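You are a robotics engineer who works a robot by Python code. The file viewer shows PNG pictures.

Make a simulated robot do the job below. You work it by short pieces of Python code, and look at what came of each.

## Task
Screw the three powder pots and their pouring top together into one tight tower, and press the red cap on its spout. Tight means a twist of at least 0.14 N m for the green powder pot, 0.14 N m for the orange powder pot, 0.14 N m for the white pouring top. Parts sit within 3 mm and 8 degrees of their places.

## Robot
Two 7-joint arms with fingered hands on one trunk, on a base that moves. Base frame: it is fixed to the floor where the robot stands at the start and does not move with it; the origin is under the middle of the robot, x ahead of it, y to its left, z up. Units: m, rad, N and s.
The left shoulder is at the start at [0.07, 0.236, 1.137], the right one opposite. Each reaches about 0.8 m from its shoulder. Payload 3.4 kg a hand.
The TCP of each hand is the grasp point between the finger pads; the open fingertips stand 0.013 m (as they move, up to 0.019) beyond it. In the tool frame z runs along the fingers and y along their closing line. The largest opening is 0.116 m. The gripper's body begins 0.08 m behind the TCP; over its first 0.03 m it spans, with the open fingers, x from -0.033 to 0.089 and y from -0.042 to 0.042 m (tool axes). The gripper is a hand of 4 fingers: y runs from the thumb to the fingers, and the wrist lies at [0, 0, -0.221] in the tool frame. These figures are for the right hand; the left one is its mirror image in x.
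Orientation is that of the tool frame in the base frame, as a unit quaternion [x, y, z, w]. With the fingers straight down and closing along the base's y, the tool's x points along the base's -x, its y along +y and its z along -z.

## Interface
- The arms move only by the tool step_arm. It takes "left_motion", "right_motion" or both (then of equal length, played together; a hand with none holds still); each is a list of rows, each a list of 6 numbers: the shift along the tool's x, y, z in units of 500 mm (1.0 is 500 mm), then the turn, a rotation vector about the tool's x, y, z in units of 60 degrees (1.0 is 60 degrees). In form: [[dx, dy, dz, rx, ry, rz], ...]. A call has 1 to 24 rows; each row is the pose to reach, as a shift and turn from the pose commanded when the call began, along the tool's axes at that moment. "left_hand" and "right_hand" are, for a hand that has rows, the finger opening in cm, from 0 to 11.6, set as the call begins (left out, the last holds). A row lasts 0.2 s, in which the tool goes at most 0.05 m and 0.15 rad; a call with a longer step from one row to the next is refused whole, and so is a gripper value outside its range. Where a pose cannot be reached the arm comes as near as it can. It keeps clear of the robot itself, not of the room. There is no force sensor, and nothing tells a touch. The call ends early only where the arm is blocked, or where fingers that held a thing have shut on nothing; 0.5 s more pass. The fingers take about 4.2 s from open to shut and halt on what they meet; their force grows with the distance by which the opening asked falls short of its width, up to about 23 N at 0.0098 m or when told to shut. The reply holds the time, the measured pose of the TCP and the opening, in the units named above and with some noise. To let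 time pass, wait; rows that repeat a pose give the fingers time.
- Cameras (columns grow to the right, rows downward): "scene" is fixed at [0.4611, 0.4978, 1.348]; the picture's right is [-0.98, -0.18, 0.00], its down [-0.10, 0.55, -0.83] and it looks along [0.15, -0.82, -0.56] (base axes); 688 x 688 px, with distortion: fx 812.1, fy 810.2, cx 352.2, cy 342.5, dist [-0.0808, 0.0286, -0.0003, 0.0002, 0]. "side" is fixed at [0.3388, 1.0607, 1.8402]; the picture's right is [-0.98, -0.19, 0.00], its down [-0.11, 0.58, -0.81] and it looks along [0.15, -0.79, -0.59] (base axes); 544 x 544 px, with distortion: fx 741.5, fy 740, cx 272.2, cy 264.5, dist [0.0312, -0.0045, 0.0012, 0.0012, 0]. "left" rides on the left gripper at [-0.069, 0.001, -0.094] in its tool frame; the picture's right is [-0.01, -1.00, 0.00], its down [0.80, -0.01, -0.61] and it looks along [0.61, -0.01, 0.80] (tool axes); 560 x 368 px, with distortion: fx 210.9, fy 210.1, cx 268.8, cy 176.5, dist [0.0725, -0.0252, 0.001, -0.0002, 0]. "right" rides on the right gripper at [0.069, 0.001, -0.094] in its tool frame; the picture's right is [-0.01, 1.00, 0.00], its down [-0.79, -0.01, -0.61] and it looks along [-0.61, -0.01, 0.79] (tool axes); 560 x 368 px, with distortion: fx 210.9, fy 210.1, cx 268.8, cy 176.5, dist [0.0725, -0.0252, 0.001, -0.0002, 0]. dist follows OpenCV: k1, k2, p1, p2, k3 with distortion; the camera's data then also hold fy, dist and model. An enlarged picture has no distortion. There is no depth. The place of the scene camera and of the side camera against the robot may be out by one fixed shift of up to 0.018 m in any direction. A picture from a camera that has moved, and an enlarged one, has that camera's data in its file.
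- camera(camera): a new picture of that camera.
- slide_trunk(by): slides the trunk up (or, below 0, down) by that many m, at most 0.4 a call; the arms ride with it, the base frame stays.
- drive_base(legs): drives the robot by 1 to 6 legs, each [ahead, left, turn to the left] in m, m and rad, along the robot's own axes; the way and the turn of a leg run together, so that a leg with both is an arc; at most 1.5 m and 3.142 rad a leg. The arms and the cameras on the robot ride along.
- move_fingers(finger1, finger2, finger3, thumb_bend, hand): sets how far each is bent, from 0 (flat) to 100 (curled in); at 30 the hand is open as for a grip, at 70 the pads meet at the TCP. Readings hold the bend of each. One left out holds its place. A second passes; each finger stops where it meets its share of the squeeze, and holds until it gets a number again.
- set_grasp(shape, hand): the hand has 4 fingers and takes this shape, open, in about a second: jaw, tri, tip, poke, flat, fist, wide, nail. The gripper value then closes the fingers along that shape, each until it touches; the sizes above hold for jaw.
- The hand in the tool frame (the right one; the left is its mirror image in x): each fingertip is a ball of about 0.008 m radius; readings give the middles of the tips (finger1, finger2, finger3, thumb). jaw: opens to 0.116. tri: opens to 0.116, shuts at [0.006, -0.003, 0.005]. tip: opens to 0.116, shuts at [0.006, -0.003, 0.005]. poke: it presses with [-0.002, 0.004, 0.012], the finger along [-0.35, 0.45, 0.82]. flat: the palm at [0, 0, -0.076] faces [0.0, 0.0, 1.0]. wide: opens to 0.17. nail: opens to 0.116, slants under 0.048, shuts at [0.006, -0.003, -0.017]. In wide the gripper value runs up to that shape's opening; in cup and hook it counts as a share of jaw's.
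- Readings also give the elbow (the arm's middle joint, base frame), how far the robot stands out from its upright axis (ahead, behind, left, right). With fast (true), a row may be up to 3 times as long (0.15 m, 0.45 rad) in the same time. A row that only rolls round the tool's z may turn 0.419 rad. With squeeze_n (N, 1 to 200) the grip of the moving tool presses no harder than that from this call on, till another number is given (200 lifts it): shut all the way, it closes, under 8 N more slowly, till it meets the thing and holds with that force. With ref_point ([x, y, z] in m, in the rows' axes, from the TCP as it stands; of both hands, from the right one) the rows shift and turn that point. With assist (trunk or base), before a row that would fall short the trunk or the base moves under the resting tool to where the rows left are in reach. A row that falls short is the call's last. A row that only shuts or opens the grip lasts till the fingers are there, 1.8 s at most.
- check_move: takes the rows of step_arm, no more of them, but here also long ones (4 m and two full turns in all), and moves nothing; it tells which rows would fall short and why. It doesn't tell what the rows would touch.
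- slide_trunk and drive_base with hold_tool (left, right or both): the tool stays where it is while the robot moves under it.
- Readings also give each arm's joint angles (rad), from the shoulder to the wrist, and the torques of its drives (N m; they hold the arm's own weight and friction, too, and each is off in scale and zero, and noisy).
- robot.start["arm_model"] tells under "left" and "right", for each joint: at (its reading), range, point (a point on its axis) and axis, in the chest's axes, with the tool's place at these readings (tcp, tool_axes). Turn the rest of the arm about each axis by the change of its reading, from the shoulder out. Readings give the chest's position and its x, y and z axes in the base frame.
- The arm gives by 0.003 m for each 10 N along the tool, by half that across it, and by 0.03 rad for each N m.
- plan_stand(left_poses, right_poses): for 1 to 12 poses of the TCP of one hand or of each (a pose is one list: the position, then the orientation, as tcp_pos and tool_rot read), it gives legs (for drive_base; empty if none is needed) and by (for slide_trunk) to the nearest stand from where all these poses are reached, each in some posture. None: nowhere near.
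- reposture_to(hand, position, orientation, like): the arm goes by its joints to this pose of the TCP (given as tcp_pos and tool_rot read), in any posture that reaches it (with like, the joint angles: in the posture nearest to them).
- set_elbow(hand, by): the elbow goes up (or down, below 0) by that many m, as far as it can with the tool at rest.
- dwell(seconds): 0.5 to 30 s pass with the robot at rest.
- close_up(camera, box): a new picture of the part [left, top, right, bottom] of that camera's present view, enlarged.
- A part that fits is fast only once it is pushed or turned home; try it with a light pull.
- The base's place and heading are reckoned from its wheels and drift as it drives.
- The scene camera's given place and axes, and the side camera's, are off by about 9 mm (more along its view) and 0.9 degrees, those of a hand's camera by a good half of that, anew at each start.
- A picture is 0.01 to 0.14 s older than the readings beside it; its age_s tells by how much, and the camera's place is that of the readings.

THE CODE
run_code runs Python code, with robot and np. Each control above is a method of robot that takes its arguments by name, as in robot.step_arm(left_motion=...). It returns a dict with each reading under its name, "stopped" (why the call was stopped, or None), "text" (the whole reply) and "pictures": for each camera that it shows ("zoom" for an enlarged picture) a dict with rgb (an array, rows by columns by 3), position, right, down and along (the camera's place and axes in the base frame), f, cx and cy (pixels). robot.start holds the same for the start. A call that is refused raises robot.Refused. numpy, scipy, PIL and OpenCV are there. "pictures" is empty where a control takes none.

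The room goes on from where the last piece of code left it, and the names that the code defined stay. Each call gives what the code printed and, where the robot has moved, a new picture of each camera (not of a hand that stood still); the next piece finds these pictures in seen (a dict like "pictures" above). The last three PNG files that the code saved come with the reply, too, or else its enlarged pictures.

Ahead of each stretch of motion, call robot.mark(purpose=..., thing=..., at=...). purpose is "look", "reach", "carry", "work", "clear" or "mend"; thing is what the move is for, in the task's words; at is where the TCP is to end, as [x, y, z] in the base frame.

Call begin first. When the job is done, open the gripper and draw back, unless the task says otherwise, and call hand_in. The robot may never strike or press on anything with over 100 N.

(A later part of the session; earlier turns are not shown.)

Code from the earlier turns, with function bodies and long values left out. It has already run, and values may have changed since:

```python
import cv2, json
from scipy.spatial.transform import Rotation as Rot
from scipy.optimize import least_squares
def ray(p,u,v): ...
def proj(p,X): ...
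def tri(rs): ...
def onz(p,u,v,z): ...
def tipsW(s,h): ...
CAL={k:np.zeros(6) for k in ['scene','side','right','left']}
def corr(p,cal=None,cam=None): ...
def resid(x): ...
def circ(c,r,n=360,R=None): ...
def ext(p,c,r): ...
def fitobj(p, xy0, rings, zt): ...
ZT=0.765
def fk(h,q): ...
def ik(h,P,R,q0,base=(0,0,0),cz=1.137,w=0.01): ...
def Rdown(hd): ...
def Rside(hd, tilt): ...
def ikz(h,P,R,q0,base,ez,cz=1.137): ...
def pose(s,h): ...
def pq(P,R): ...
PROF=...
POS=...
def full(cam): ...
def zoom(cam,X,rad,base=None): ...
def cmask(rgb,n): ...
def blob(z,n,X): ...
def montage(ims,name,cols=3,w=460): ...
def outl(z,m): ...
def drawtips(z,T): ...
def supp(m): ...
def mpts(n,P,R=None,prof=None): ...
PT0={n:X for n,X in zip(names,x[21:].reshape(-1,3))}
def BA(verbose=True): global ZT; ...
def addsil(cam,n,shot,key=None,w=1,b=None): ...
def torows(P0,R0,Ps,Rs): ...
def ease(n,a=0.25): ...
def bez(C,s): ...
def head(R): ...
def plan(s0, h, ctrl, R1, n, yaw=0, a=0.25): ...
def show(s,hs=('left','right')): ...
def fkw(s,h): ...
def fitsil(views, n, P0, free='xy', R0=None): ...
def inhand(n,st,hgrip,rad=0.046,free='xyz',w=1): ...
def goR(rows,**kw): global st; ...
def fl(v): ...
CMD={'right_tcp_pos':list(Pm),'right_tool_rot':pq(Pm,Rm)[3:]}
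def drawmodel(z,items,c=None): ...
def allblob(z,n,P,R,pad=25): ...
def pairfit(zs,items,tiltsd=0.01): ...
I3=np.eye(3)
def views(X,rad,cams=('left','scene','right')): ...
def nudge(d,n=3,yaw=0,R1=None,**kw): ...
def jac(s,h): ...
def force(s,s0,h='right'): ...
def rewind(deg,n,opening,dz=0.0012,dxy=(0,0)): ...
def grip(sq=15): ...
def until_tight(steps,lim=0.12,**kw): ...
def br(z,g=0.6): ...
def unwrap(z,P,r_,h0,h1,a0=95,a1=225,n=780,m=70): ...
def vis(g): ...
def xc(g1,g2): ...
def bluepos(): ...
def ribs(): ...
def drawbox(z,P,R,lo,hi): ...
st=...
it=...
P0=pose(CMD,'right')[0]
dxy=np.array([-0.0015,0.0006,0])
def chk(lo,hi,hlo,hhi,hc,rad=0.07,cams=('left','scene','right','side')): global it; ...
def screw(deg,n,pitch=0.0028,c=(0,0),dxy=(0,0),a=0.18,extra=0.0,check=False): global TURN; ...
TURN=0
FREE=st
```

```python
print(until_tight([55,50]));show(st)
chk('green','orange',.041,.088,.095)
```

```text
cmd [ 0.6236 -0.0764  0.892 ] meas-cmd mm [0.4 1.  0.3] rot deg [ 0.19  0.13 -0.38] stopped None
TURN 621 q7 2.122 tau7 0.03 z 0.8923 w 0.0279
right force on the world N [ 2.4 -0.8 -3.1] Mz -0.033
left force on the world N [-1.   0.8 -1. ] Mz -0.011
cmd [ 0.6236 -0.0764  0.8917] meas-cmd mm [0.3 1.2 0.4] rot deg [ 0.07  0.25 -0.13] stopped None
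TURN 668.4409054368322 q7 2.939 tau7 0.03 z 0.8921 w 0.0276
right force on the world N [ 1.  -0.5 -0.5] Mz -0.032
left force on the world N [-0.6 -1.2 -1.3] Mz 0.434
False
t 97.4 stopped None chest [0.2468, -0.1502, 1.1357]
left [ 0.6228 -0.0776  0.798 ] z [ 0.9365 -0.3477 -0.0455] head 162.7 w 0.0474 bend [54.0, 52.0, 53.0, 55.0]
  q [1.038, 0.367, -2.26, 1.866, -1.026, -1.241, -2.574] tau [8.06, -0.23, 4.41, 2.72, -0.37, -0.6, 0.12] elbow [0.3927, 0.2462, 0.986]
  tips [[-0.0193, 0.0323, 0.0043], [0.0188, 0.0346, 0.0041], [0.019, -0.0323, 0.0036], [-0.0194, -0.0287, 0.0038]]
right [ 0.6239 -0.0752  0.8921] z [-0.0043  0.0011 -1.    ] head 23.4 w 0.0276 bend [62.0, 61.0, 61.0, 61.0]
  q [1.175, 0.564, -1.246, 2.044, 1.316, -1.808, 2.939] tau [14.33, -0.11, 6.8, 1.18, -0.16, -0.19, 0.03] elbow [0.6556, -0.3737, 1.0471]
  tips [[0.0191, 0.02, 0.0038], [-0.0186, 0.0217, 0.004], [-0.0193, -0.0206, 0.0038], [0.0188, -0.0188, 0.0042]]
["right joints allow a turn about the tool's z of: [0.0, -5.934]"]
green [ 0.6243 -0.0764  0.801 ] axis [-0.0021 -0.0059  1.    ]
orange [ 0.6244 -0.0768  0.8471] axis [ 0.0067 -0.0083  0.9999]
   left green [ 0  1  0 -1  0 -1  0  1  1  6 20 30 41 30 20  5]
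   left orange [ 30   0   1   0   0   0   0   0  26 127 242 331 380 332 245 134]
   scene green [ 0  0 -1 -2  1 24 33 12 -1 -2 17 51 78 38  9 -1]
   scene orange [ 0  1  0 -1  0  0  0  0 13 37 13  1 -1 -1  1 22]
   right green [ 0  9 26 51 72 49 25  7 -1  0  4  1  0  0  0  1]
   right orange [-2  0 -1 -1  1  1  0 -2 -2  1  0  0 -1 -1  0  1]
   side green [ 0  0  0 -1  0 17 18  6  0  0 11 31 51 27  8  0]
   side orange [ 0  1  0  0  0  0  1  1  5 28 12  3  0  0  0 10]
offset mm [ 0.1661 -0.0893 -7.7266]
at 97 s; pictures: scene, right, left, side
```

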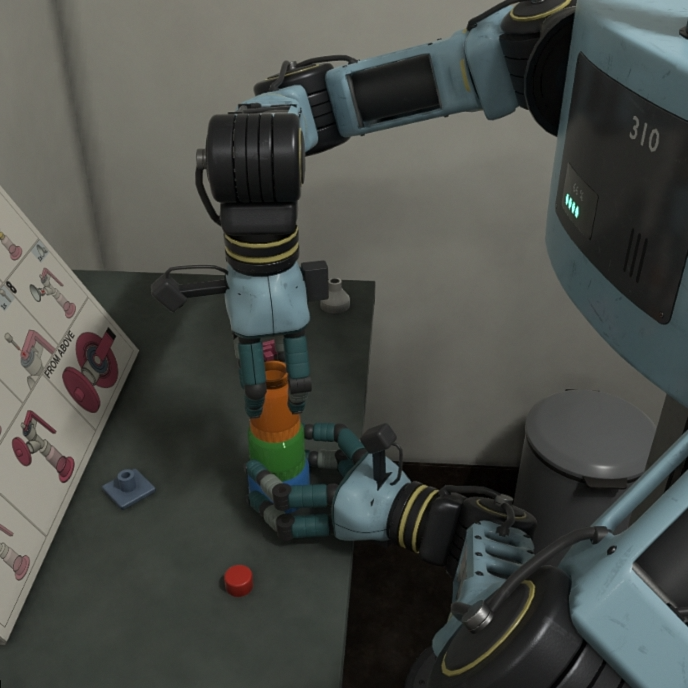

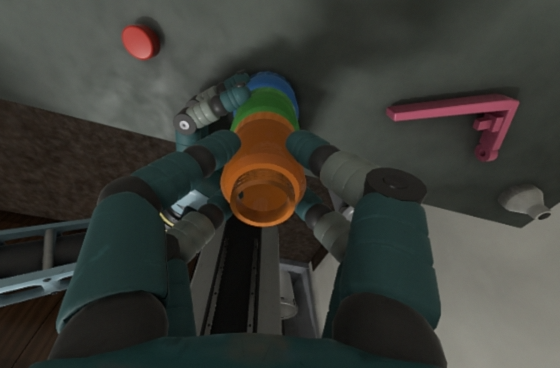

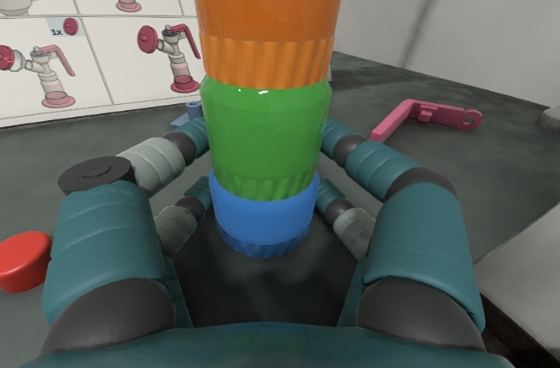

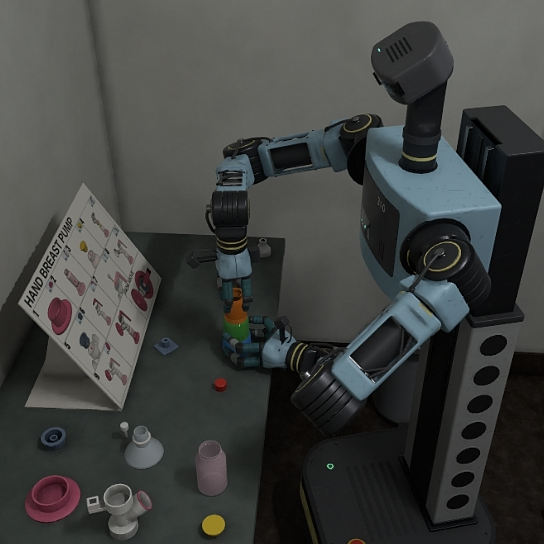

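```python
rewind(170,10,5.2,dz=0.0003,dxy=(0.0003,0.0))
FREE=st
grip(13);show(st,['right'])
print(until_tight([28,22,22,22,22,22,22],lim=0.1));show(st)
chk('green','orange',.041,.087,.095)
POS['tower']=np.r_[it[0][1][:2],ZT];z0=ribs()
```

```text
cmd [ 0.6239 -0.0764  0.892 ] meas-cmd mm [0.1 1.2 0.6] rot deg [ 0.11  0.01 -0.01] stopped None
cmd [ 0.6239 -0.0764  0.892 ] meas-cmd mm [-0.   1.2  0.8] rot deg [ 0.23  0.03 -0.12] stopped None
t 102.9 stopped None chest [0.2464, -0.1512, 1.1366]
right [ 0.6239 -0.0752  0.8928] z [-0.0005  0.004  -1.    ] head -166.6 w 0.0298 bend [60.0, 62.0, 62.0, 59.0]
  q [1.328, 0.595, -1.401, 2.047, 1.403, -1.688, 0.0] tau [14.12, -0.3, 6.93, 0.7, -0.04, 0.04, -0.02] elbow [0.6614, -0.3788, 1.0841]
  tips [[0.0187, 0.0219, 0.0038], [-0.0197, 0.0202, 0.0047], [-0.0191, -0.0197, 0.0035], [0.0172, -0.0224, 0.004]]
["right joints allow a turn about the tool's z of: [2.967, -2.967]"]
cmd [ 0.6239 -0.0764  0.8917] meas-cmd mm [-0.1 -1.6 -0.2] rot deg [0.03 0.23 0.19] stopped None
TURN 696.4409054368322 q7 0.476 tau7 0.04 z 0.8915 w 0.0293
right force on the world N [ 0.2 -0.1  0.2] Mz -0.026
left force on the world N [-0.6  0.9 -0.2] Mz -0.198
cmd [ 0.6239 -0.0764  0.8916] meas-cmd mm [-1.4  0.2  0.1] rot deg [ 0.07 -0.14  0.44] stopped None
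TURN 718.4409054368322 q7 0.86 tau7 0.18 z 0.8917 w 0.0294
right force on the world N [-0.1  1.3 -0.4] Mz -0.167
left force on the world N [-0.2  0.6 -0.2] Mz -0.348
True
t 105.0 stopped None chest [0.2459, -0.1521, 1.1363]
left [ 0.6227 -0.0769  0.7981] z [ 0.9344 -0.3532 -0.0459] head 169.7 w 0.0468 bend [54.0, 51.0, 53.0, 55.0]
  q [1.04, 0.37, -2.262, 1.864, -1.033, -1.236, -2.562] tau [9.23, -0.44, 5.12, 3.55, -0.71, -0.42, -0.08] elbow [0.3913, 0.2451, 0.9884]
  tips [[-0.0193, 0.0323, 0.0043], [0.0189, 0.0345, 0.004], [0.019, -0.0323, 0.0036], [-0.0179, -0.0291, 0.0042]]
right [ 0.6225 -0.0762  0.8917] z [ 0.0025  0.0013 -1.    ] head 144.0 w 0.0294 bend [61.0, 62.0, 63.0, 59.0]
  q [1.295, 0.59, -1.368, 2.049, 1.384, -1.716, 0.86] tau [13.21, 0.24, 6.89, 0.78, -0.04, 0.27, 0.18] elbow [0.6618, -0.3752, 1.0729]
  tips [[0.0187, 0.0219, 0.0038], [-0.0196, 0.0188, 0.0044], [-0.0191, -0.0197, 0.0035], [0.0192, -0.022, 0.0037]]
["right joints allow a turn about the tool's z of: [2.094, -3.84]"]
green [ 0.6236 -0.0749  0.8009] axis [-0.0092  0.0061  0.9999]
orange [ 0.6234 -0.0747  0.8472] axis [-0.0165  0.017   0.9997]
   left green [ 0  1  1  0  0 -1  0  0  1  6 20 30 42 30 20  5]
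   left orange [ 30   0   0   0   0   0   0   0  30 137 254 344 392 342 253 137]
   scene green [ 0  0 -1 -1  1 24 34 12  0 -1 18 52 78 38  8 -1]
   scene orange [ 0  0  0 -1  0 -1  0  1  6 18  0 -2  0 -1  1  0]
   right green [-1  6 21 43 66 42 20  6  0  1  1  0  0  0  1  1]
   right orange [ 0 -1  0  1  1  0  0 -1 -1  0  0 -1  0 -1  0  0]
   side green [ 0  0  0 -1  1 18 19  7  0  0 11 31 51 27  7 -1]
   side orange [ 0  1  0  0  0  0  0  1  1 20  6  0  1  0  1  0]
offset mm [ 0.247  -0.0768 -7.5271]
blue [ 0.6232 -0.0744  0.759 ] axis [0. 0. 1.] res [-1  0  0  0  0  0  1  0 -2  1  0  0  0  0  0  1]
blue in left tool [0.019  0.0027 0.0005]
rib phase (deg mod 15) blue, green [14.1 10. ]
at 105 s; pictures: scene, right, left, side
```

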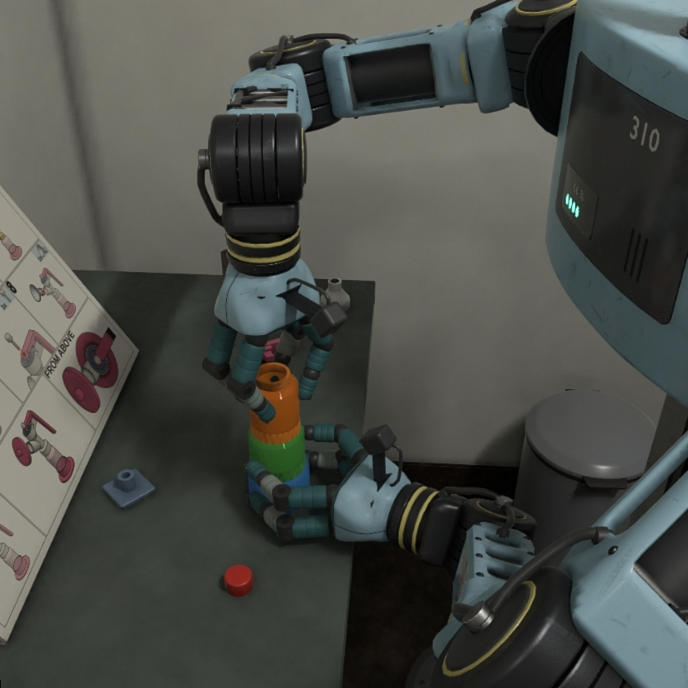

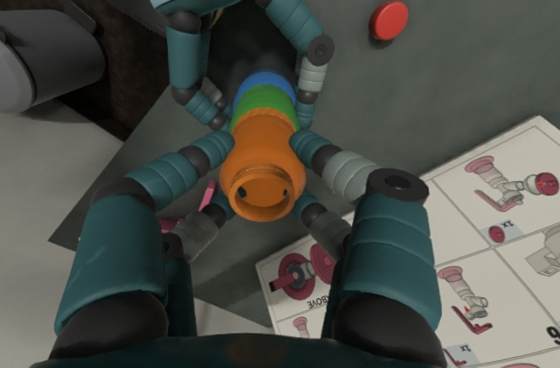

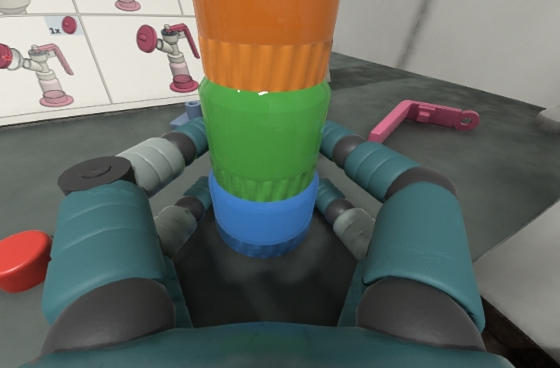

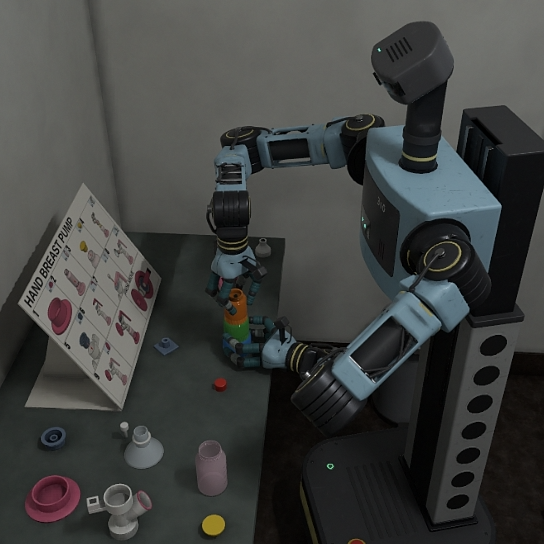

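```python
def ophase():
    z=zoom('left',it[1][1]+[-0.02,0.007,0.006],0.02);g=unwrap(z,it[1][1]-[0,0,0.001],0.0231,0.002,0.010);a=np.radians(np.linspace(95,225,780));w=np.zeros(780);w[250:650]=np.hanning(400)
    print('orange phase',round((np.degrees(np.angle((g[20:55].mean(0)*w*np.exp(1j*24*a)).sum()))/24)%15,1));return z
a0=ophase()
goR([[0,0,0.001/0.5,0,0,3/60],[0,0,0.0015/0.5,0,0,7/60]]);TURN+=7;show(st);force(st,FREE);force(st,FREE,'left')
chk('green','orange',.041,.087,.095)
z1=ribs();a1=ophase();montage([br(z0),br(z1),br(a0,.8),br(a1,.8)],'m2.png',2,700)
```

```text
orange phase 5.7
cmd [ 0.6239 -0.0764  0.8901] meas-cmd mm [-1.  -0.1  1.5] rot deg [0.   0.   0.37] stopped None
t 105.8 stopped None chest [0.2458, -0.1521, 1.1363]
left [ 0.6228 -0.077   0.798 ] z [ 0.9334 -0.3558 -0.0459] head 169.6 w 0.0468 bend [54.0, 51.0, 53.0, 55.0]
  q [1.042, 0.37, -2.262, 1.864, -1.031, -1.234, -2.562] tau [8.98, -0.42, 4.84, 3.98, -0.8, -0.49, -0.07] elbow [0.3913, 0.2451, 0.9884]
  tips [[-0.0193, 0.0323, 0.0043], [0.0189, 0.0345, 0.004], [0.019, -0.0323, 0.0036], [-0.0179, -0.0291, 0.0042]]
right [ 0.6229 -0.0765  0.8916] z [ 0.  0. -1.] head 136.9 w 0.0288 bend [61.0, 63.0, 63.0, 59.0]
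  q [1.286, 0.588, -1.358, 2.046, 1.381, -1.723, 0.977] tau [13.29, 0.22, 6.61, 0.79, -0.23, 0.24, 0.21] elbow [0.6621, -0.3778, 1.0725]
  tips [[0.0188, 0.0216, 0.0043], [-0.0196, 0.0188, 0.0044], [-0.0191, -0.0197, 0.0035], [0.0192, -0.022, 0.0037]]
["right joints allow a turn about the tool's z of: [2.094, -4.014]"]
right force on the world N [ 0.7  1.4 -1.1] Mz -0.192
left force on the world N [-1.9  0.9  0.4] Mz -0.286
green [ 0.6239 -0.0747  0.8009] axis [-0.0049  0.0031  1.    ]
orange [ 0.6238 -0.0744  0.8473] axis [-0.0071  0.0147  0.9999]
   left green [ 0  1  2  0  0 -1  0  0  0  5 19 30 41 30 20  5]
   left orange [ 29   0   0  -1   0   0   1   0  30 136 251 338 386 336 247 133]
   scene green [ 0  0  0 -1  1 25 34 12  0 -1 18 52 76 37  8 -2]
   scene orange [ 0  0  0 -1  0 -1  0  1  4 -2  0 -1  0  0  0 -1]
   right green [ 0  6 20 43 66 42 20  6  1  1  1  0  0  0  1  1]
   right orange [-1 -1  0  0  1  0  0 -1  0  1  0  0  0 -1  0  0]
   side green [ 0  0  0 -1  1 17 20  8  0  0 13 33 50 26  7  0]
   side orange [ 1  0  1  0 -1  0  1  1  4  7  0 -1  0  0  0  0]
offset mm [ 0.1323  0.1512 -7.4276]
blue [ 0.6232 -0.0744  0.759 ] axis [0. 0. 1.] res [ 0  0  0  0  1  1  0  0 -1  1  0  0  0  0  0  0]
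blue in left tool [0.019  0.0028 0.0003]
rib phase (deg mod 15) blue, green [13.9  9.9]
orange phase 0.4
at 106 s; pictures: scene, right, side, m2.png
```

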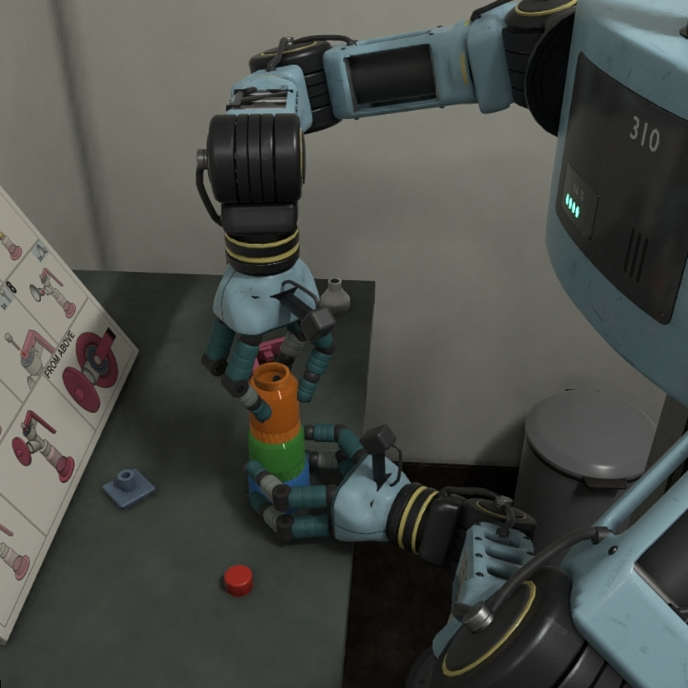

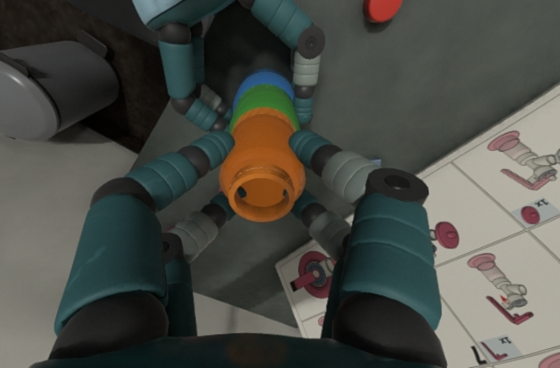

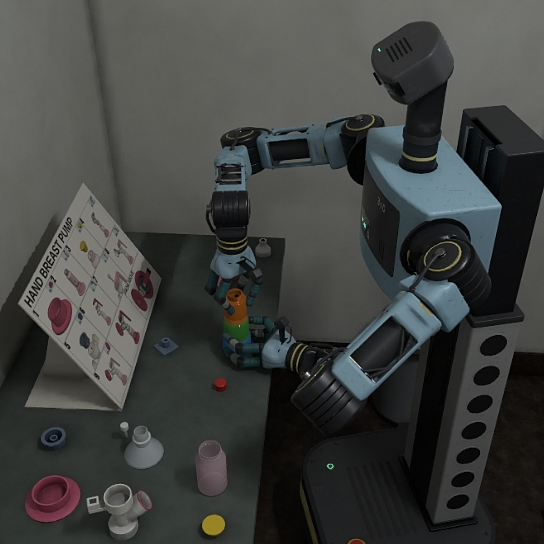

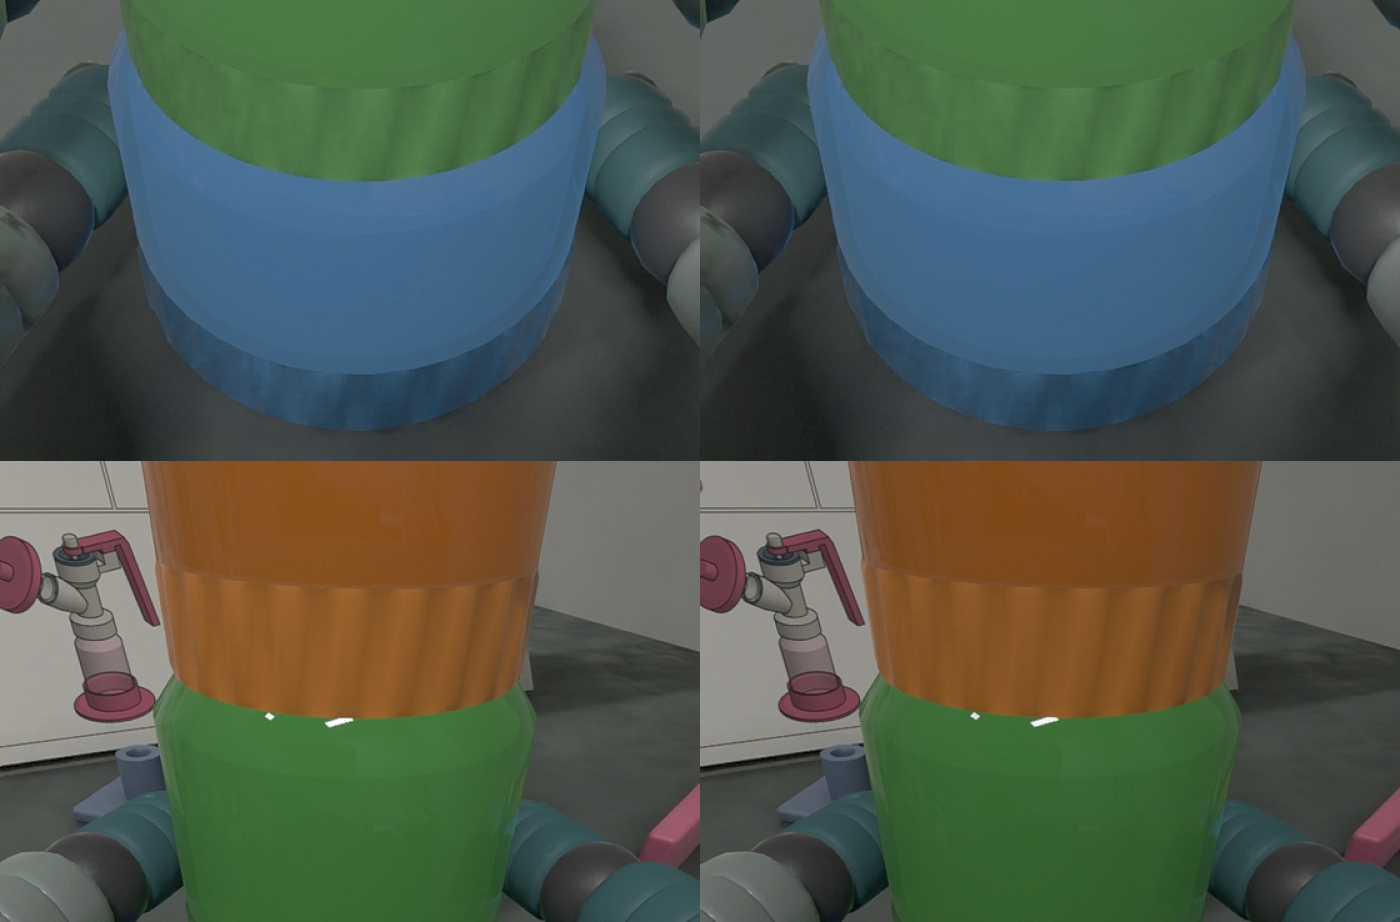

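```python
screw(18,2,pitch=0.003);show(st)
chk('green','orange',.041,.087,.095)
z1=ribs();a1=ophase();montage([br(z0),br(z1),br(a0,.8),br(a1,.8)],'m2.png',2,700)
```

```text
cmd [ 0.6239 -0.0764  0.8899] meas-cmd mm [-1.  -0.1  2.3] rot deg [0.27 0.24 1.54] stopped None
TURN 743.4409054368322 q7 1.269 tau7 0.57 z 0.8922 w 0.0288
right force on the world N [ 2.5 -0.6 -5.2] Mz -0.546
left force on the world N [-3.7  0.3 -0.9] Mz 0.903
t 106.8 stopped None chest [0.2454, -0.1521, 1.1363]
left [ 0.6222 -0.0785  0.7995] z [ 0.9275 -0.3707 -0.048 ] head 164.1 w 0.0456 bend [53.0, 51.0, 55.0, 56.0]
  q [1.052, 0.372, -2.269, 1.864, -1.04, -1.218, -2.553] tau [7.46, 0.31, 4.57, 3.22, -0.09, -1.08, -0.03] elbow [0.393, 0.2474, 0.9871]
  tips [[-0.0185, 0.0316, 0.0049], [0.0185, 0.0357, 0.0055], [0.019, -0.031, 0.0017], [-0.0184, -0.0271, 0.0038]]
right [ 0.6229 -0.0765  0.8922] z [-0.0042  0.0047 -1.    ] head 120.1 w 0.0288 bend [61.0, 63.0, 63.0, 59.0]
  q [1.264, 0.583, -1.337, 2.044, 1.37, -1.735, 1.269] tau [12.22, 1.26, 5.21, -0.16, -0.59, -0.3, 0.57] elbow [0.6609, -0.3726, 1.0717]
  tips [[0.0188, 0.0216, 0.0043], [-0.0196, 0.0188, 0.0044], [-0.0191, -0.018, 0.0038], [0.0192, -0.022, 0.0037]]
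["right joints allow a turn about the tool's z of: [1.745, -4.189]"]
green [ 0.6216 -0.0732  0.801 ] axis [ 0.0034 -0.0045  1.    ]
orange [ 0.622  -0.0734  0.8476] axis [0.0109 0.0065 0.9999]
   left green [-1  1  1  0  0 -1  0  0  0  5 19 29 40 28 18  4]
   left orange [ 26   0   0  -1   0   0   0   0  34 145 265 356 404 349 253 133]
   scene green [ 0 -1  0 -1  4 28 45 18 -1 -2 19 53 73 34  6 -2]
   scene orange [ 0  0  0 -1  0 -1  0  1 -2 -2  1 -1  0  0  0 -2]
   right green [-1  6 20 43 63 39 17  4  0  0  0  0  0  0  1  3]
   right orange [ 0 -1  0  1  0  0  1 -2 -1  1  0  0  0  0  0  0]
   side green [ 0  0 -1  0  4 20 27 12  0 -1 12 32 48 24  6 -1]
   side orange [ 1  0  0  0  0  0  0  1  0  0 -1 -1  0  0  0 -1]
offset mm [ 0.2578  0.0363 -7.1977]
blue [ 0.6201 -0.0725  0.7603] axis [0. 0. 1.] res [-1  0  0  0  0  0  0 -1  0  1  0  0  0  0  0  0]
blue in left tool [ 0.0193  0.0049 -0.0033]
rib phase (deg mod 15) blue, green [ 2.  12.8]
orange phase 3.7
at 107 s; pictures: scene, right, left, side, m2.png
```

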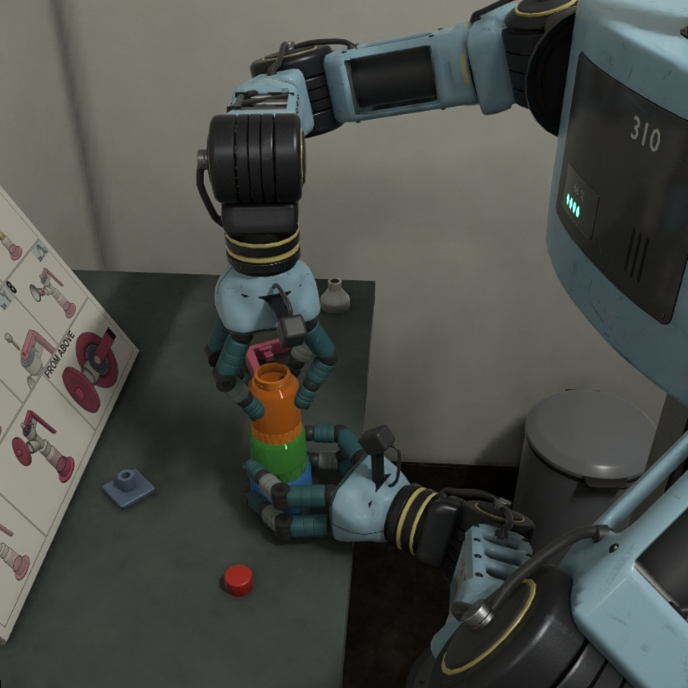

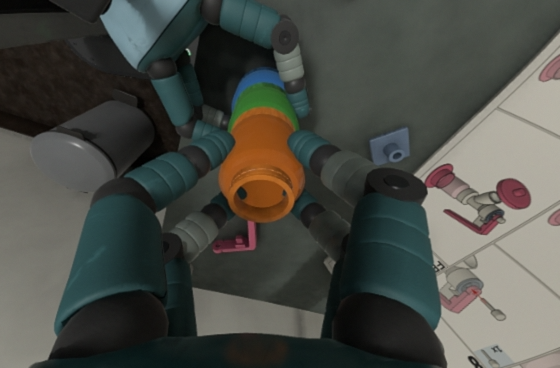

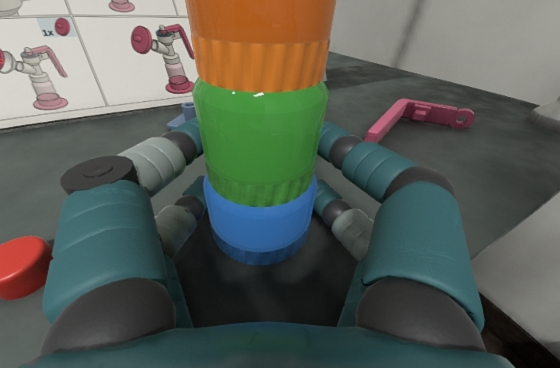

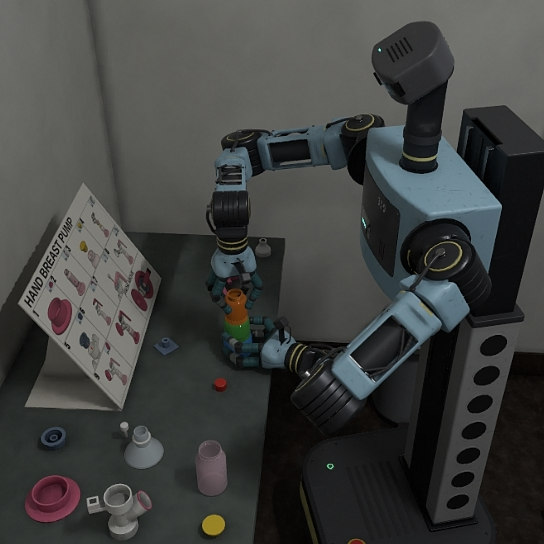

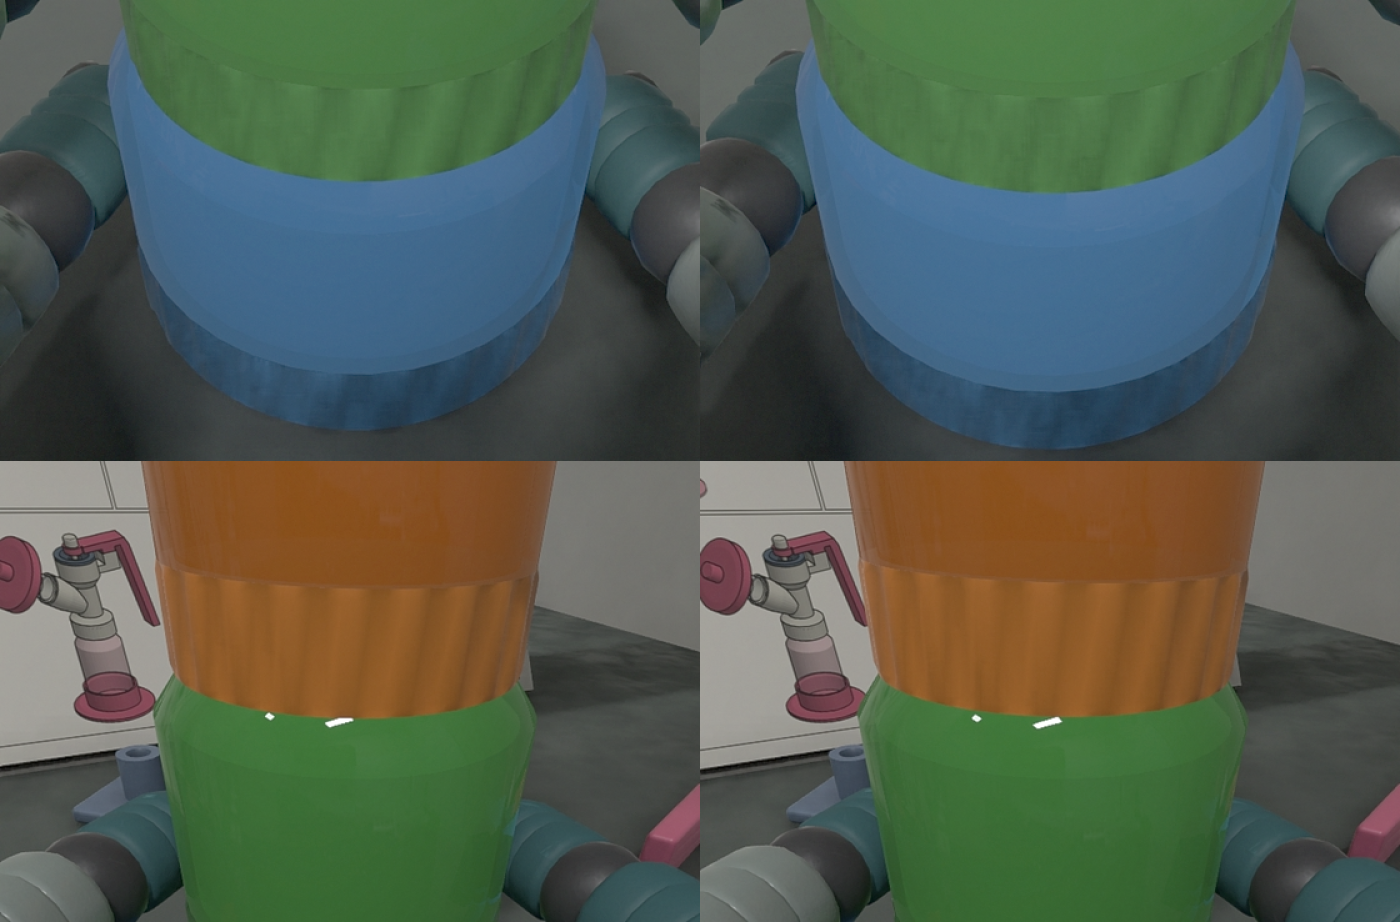

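```python
P0,R0=pose(CMD,'right');Pw=np.r_[PT0['white'][:2],ZT]+[0,-0.0005,0.022]
rr=plan(CMD,'right',[P0+[0,0,0.15],P0+[0.0,-0.04,0.04],Pw+[0.01,0.06,0.1],Pw+[0,0,0.12],Pw],None,19,yaw=120,a=0.2)
print(np.round(P0+np.array(rr)[:,:3]*0.5@R0.T,3))
back=torows(P0,R0,[Pw+[0,0,.08],(Pw+P0)/2+[0,0,.11],P0+[0,0,.07],P0+[0,0,.035]],[Rdown(head(R0)+a) for a in(135,180,230,239)])
print(robot.check_move(right_motion=rr+back)['text'])
c=robot.check_move(right_motion=rr);print(c['text'])
```

```text
right max step 0.030 m 0.129 rad
[[ 0.624 -0.076  0.898]
 [ 0.624 -0.077  0.915]
 [ 0.624 -0.081  0.938]
 [ 0.625 -0.1    0.959]
 [ 0.627 -0.13   0.957]
 [ 0.628 -0.159  0.95 ]
 [ 0.63  -0.187  0.941]
 [ 0.631 -0.216  0.932]
 [ 0.633 -0.244  0.923]
 [ 0.634 -0.273  0.914]
 [ 0.635 -0.301  0.905]
 [ 0.636 -0.329  0.895]
 [ 0.637 -0.357  0.885]
 [ 0.637 -0.384  0.872]
 [ 0.637 -0.408  0.854]
 [ 0.636 -0.425  0.83 ]
 [ 0.636 -0.431  0.807]
 [ 0.636 -0.432  0.79 ]
 [ 0.636 -0.432  0.782]]
every row is in reach
right fingertips at the last pose, as now bent (base frame): [[0.642, -0.098, 0.921], [0.604, -0.095, 0.921], [0.606, -0.058, 0.921], [0.644, -0.055, 0.921]]
every row is in reach
right fingertips at the last pose, as now bent (base frame): [[0.608, -0.437, 0.778], [0.629, -0.406, 0.778], [0.661, -0.425, 0.778], [0.645, -0.46, 0.778]]
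at 107 s; pictures: scene, side
```

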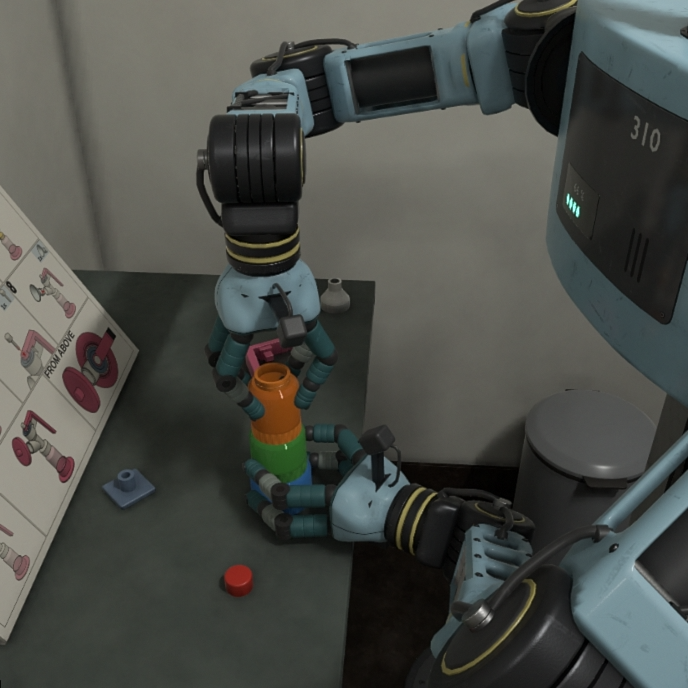

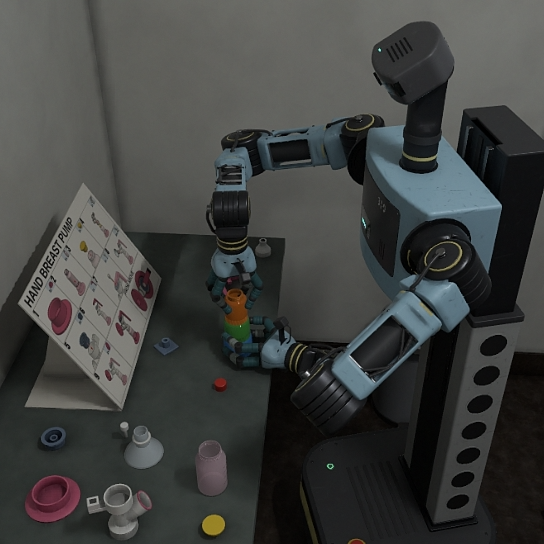

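```python
robot.mark(purpose='clear',thing='orange powder pot',at=fl(P0))
goR([[0.]*6],right_hand=4.8);print(st['right_gripper_width'])
assert st['right_gripper_width']>0.044
robot.mark(purpose='reach',thing='white pouring top',at=fl(Pw-[0,0,0.0075]))
goR(rr);show(st)
chk('green','orange',.041,.0875,.09,0.078,('left','scene','side'));bluepos()
POS['white']=Pw-[0,0,.022]
zs=[zoom(c,POS['white']+[0,0,.018],0.036) for c in('right','scene','left')]
montage([drawmodel(z,[('white',POS['white'],I3)]) for z in zs],'m2.png',3,620)
```

```text
cmd [ 0.6239 -0.0764  0.8899] meas-cmd mm [0.7 0.1 0.2] rot deg [0.22 0.14 0.1 ] stopped None
0.0479
cmd [ 0.6358 -0.432   0.782 ] meas-cmd mm [-1.4 -0.6  0.7] rot deg [ 0.06 -0.1  -0.15] stopped None
t 112.6 stopped None chest [0.2461, -0.1525, 1.1378]
left [ 0.6221 -0.0785  0.7992] z [ 0.9359 -0.349  -0.048 ] head 164.7 w 0.0452 bend [54.0, 52.0, 54.0, 56.0]
  q [1.042, 0.36, -2.271, 1.855, -1.025, -1.248, -2.56] tau [9.22, -0.64, 4.99, 3.11, -0.56, -0.53, 0.01] elbow [0.3937, 0.2443, 0.9865]
  tips [[-0.0192, 0.0309, 0.004], [0.0194, 0.0343, 0.0051], [0.0197, -0.0322, 0.0027], [-0.0191, -0.0284, 0.0036]]
right [ 0.6344 -0.4326  0.7827] z [ 0.0017  0.001  -1.    ] head -121.6 w 0.0474 bend [54.0, 54.0, 53.0, 54.0]
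  q [0.981, 1.888, -1.59, 2.318, 1.281, -1.025, -1.7] tau [2.58, 3.56, 4.95, 0.73, 0.07, 0.05, -0.03] elbow [0.4491, -0.6104, 1.1682]
  tips [[0.0186, 0.032, 0.0034], [-0.0189, 0.031, 0.0034], [-0.0193, -0.0315, 0.0049], [0.0189, -0.0322, 0.005]]
["right joints allow a turn about the tool's z of: [4.712, -1.222]"]
green [ 0.6203 -0.075   0.801 ] axis [-0.0025 -0.0085  1.    ]
orange [ 0.6204 -0.0751  0.8472] axis [0.006  0.0004 1.    ]
   left green [ 0  1  1  0  0 -1  0  1  0  6 20 31 42 30 20  5]
   left orange [ 31   0   0   0   0   0   0   1  31 143 267 363 416 362 267 144]
   scene green [ 0  0  0 -1  1 22 38 15 -1 -1 17 48 69 33  7 -1]
   scene orange [ 1  0 -1 -1 -1  0  0  1 -1 -2  0 -1  1  0  0 -1]
   side green [ 0  0  0 -1  3 19 26 11  0  0 11 31 50 26  8 -1]
   side orange [ 0  1  0  0  0  0  0  1  0  0 -1  0  1  0  0 -1]
offset mm [ 0.1992  0.3781 -7.5476]
blue [ 0.6191 -0.0752  0.7593] axis [0. 0. 1.] res [-1 -1  0  0  0  0  0  0 -1  1  0  0  0  0  0  1]
blue in left tool [ 0.02    0.0021 -0.003 ]
at 113 s; pictures: scene, right, side, m1.png, m2.png
```

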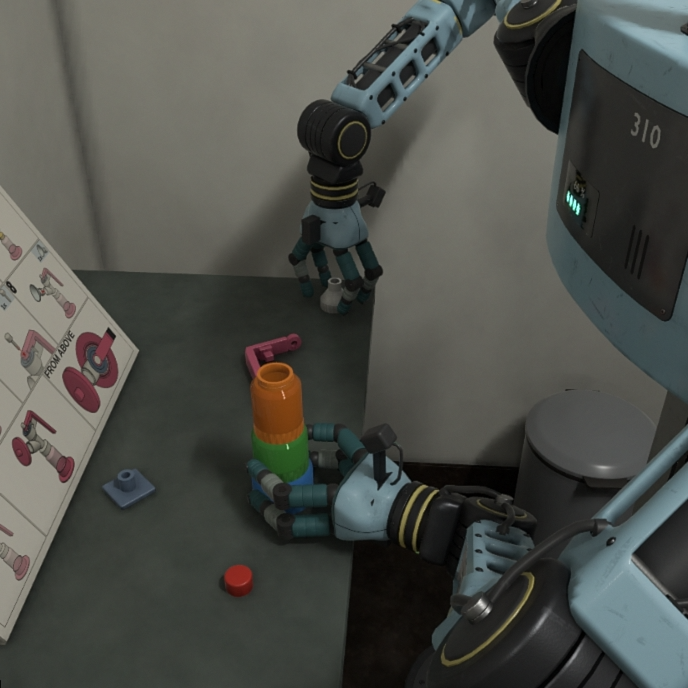

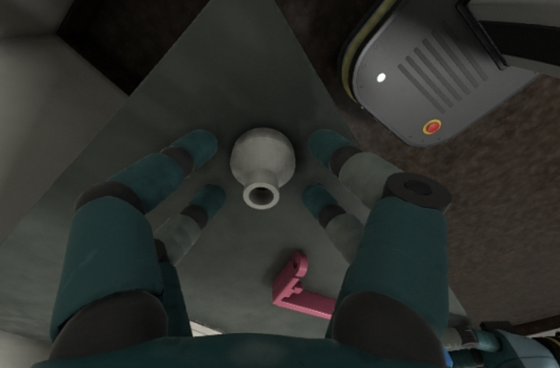

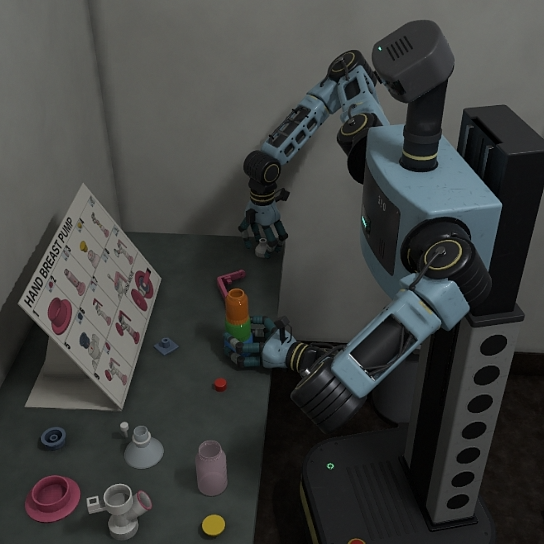

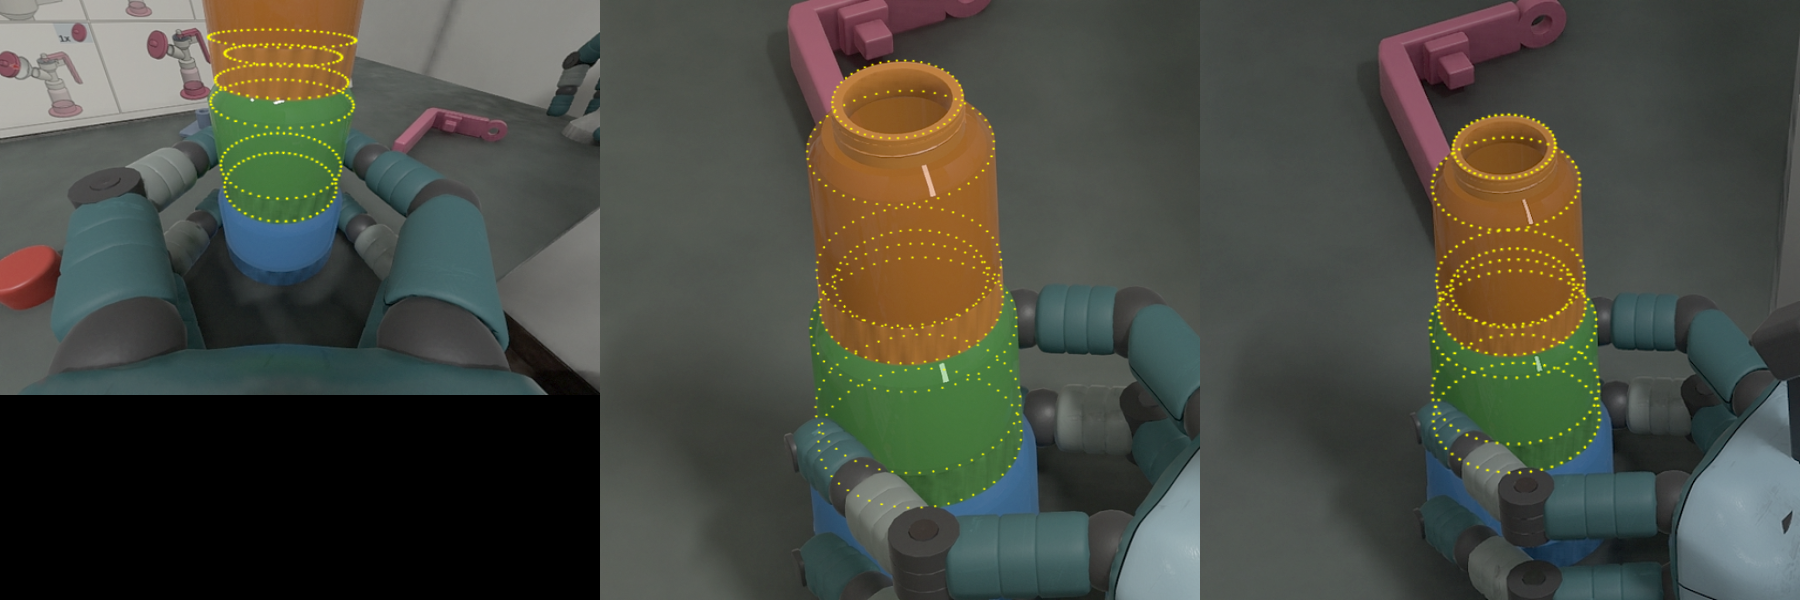

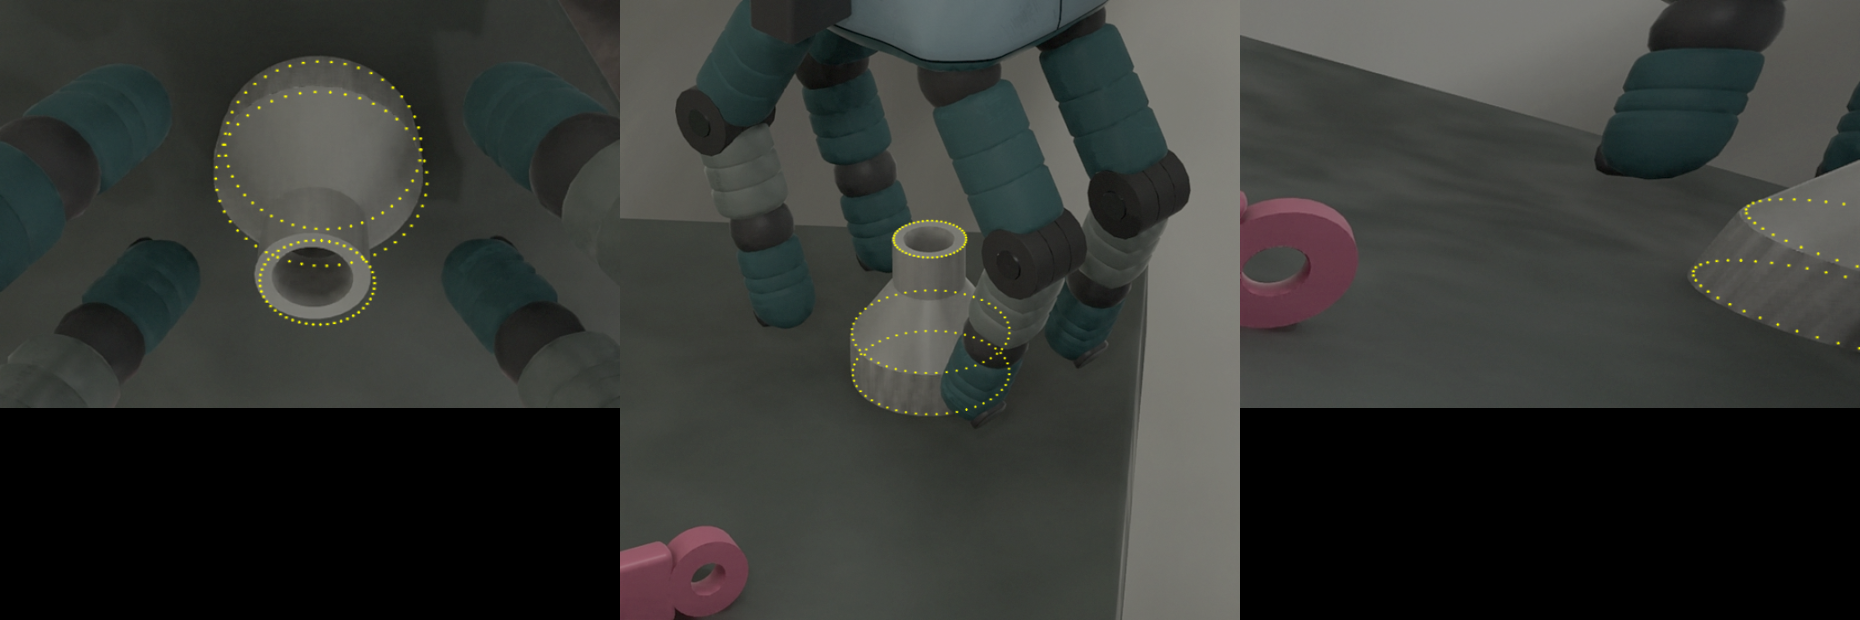

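```python
POS['tower']=np.array([0.6204,-0.0751,ZT]);FREE=st
goR([[-0.0003/0.5,-0.0006/0.5,0.004/0.5,0,0,0],[-0.0005/0.5,-0.001/0.5,0.0078/0.5,0,0,0]],right_hand=3.6);force(st,FREE)
grip(13);show(st,['right']);force(st,FREE)
def edgefit(zs,items,rings,free,tiltsd=0.01,shift=True,name='m2.png',w=620):
    # fit ring edges (brightness/colour steps along the normal); rings: per item list of (h,r,mode)
    k=len(items)
    def un(x):
        it=[(n,P+x[5*i:5*i+3],Rot.from_rotvec(np.r_[x[5*i+3:5*i+5],0]).as_matrix()@R) for i,(n,P,R) in enumerate(items)]
        cs=[corr(z,{z['cam']:CAL[z['cam']]+np.r_[x[5*k+3*j:5*k+3*j+3],0,0,0]}) for j,z in enumerate(zs)]
        return it,cs
    Ls=[np.log(cv2.GaussianBlur(z['rgb'].astype(np.float32),(0,0),1.0)+8) for z in zs]
    x=np.zeros(5*k+3*len(zs));N=72
    for rg in [14,9,6,4,3]:
        it,cs=un(x);M=[]
        for j,c in enumerate(cs):
            for i,(n,P,R) in enumerate(it):
                for h,r_,mode in rings[i]:
                    C=P+R[:,2]*h;X=circ(C,r_,N,R);uv=proj(c,X);t=np.roll(uv,-1,0)-np.roll(uv,1,0);nn=np.stack([t[:,1],-t[:,0]],1);nn/=np.linalg.norm(nn,axis=1)[:,None]
                    v=c['position']-X;v-=np.outer(v@R[:,2],R[:,2]);v/=np.linalg.norm(v,axis=1)[:,None];ok=(((X-C)/r_)*v).sum(1)>mode
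                    s=np.arange(-rg-1,rg+1.01,0.5);G=(uv[:,None]+nn[:,None]*s[None,:,None]).astype(np.float32)
                    pr=cv2.remap(Ls[j],G[...,0],G[...,1],cv2.INTER_LINEAR,borderMode=cv2.BORDER_REPLICATE);g=np.linalg.norm(pr[:,4:]-pr[:,:-4],axis=2);b=g.argmax(1)
                    H,W=Ls[j].shape[:2];ok&=(g.max(1)>0.09)&(b>0)&(b<g.shape[1]-1)&(uv[:,0]>3)&(uv[:,0]<W-3)&(uv[:,1]>3)&(uv[:,1]<H-3)
                    M.append((j,i,h,r_,ok,(uv+nn*s[2:-2][b][:,None])[ok],nn[ok]))
        def f(x):
            it,cs=un(x);res=[]
            for j,i,h,r_,ok,tg,nn in M:
                n,P,R=it[i];e=((proj(cs[j],circ(P+R[:,2]*h,r_,N,R))[ok]-tg)*nn).sum(1);sc=rg/3;res.append(0.5*np.sign(e)*sc*np.sqrt(np.log1p((e/sc)**2)))
            return np.concatenate(res+[x[5*i:5*i+5]/np.array(free[i]) for i in range(k)]+[x[5*k:]/(0.001 if shift else 1e-6)])
        x=least_squares(f,x,x_scale=0.01,max_nfev=15).x
    it,cs=un(x)
    for n,P,R in it: print(n,P,'axis',R[:,2])
    ims=[]
    for z,c in zip(zs,cs):
        im=br(z,0.7).copy()
        for (n,P,R),rs in zip(it,rings):
            for h,r_,mode in rs:
                C=P+R[:,2]*h;X=circ(C,r_,48,R);v=c['position']-X;v-=np.outer(v@R[:,2],R[:,2]);v/=np.linalg.norm(v,axis=1)[:,None]
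                for u,v_ in proj(c,X)[(((X-C)/r_)*v).sum(1)>mode]: cv2.circle(im,(int(round(u*16)),int(round(v_*16))),10,(255,255,0),-1,cv2.LINE_AA,4)
        ims.append(im)
    montage(ims,name,len(zs),w);return it
PROF['white']=[(0,.0196),(.012,.0196),(.0385,.0089)]
RW=[(0,.0196,0.0),(.012,.0196,-0.3),(.0385,.0089,-2)]
RO=[(0,.02314,0.0),(.0499,.02275,-0.4),(.06447,.01566,-2)]
zs=[zoom(c,POS['white']+[0,0,.018],0.036) for c in('right','scene')]
itw=edgefit(zs,[('white',POS['white']+[0,-0.001,0],I3)],[RW],[[.01,.01,.003,.05,.05]])
P,R=pose(st,'right');print('in tool',R.T@(itw[0][1]-P),R.T@itw[0][2][:,2])
```

```text
cmd [ 0.6369 -0.4321  0.7742] meas-cmd mm [ 1.1 -0.6  0.3] rot deg [ 0.06 -0.1  -0.15] stopped None
right force on the world N [ 0.1 -0.5  0.4] Mz -0.031
cmd [ 0.6369 -0.4321  0.7742] meas-cmd mm [ 1.1 -0.5  0.2] rot deg [ 0.06 -0.1  -0.15] stopped None
t 115.3 stopped None chest [0.2461, -0.1525, 1.1378]
right [ 0.638  -0.4326  0.7744] z [ 0.0017  0.001  -1.    ] head -121.6 w 0.0198 bend [65.0, 64.0, 65.0, 64.0]
  q [0.969, 1.862, -1.602, 2.293, 1.264, -1.005, -1.691] tau [3.05, 4.42, 4.76, 0.97, 0.0, 0.0, 0.0] elbow [0.4576, -0.6142, 1.1658]
  tips [[0.0182, 0.0163, 0.0038], [-0.019, 0.0177, 0.0043], [-0.019, -0.0158, 0.0036], [0.0192, -0.0134, 0.0023]]
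["right joints allow a turn about the tool's z of: [4.712, -1.222]"]
right force on the world N [ 0.1 -0.5  1.4] Mz -0.029
white [ 0.6372 -0.4313  0.7613] axis [0.0163 0.0083 0.9998]
in tool [-0.0006  0.0014  0.0131] [-0.0173 -0.0106 -0.9998]
at 115 s; pictures: scene, right, side, m2.png
```

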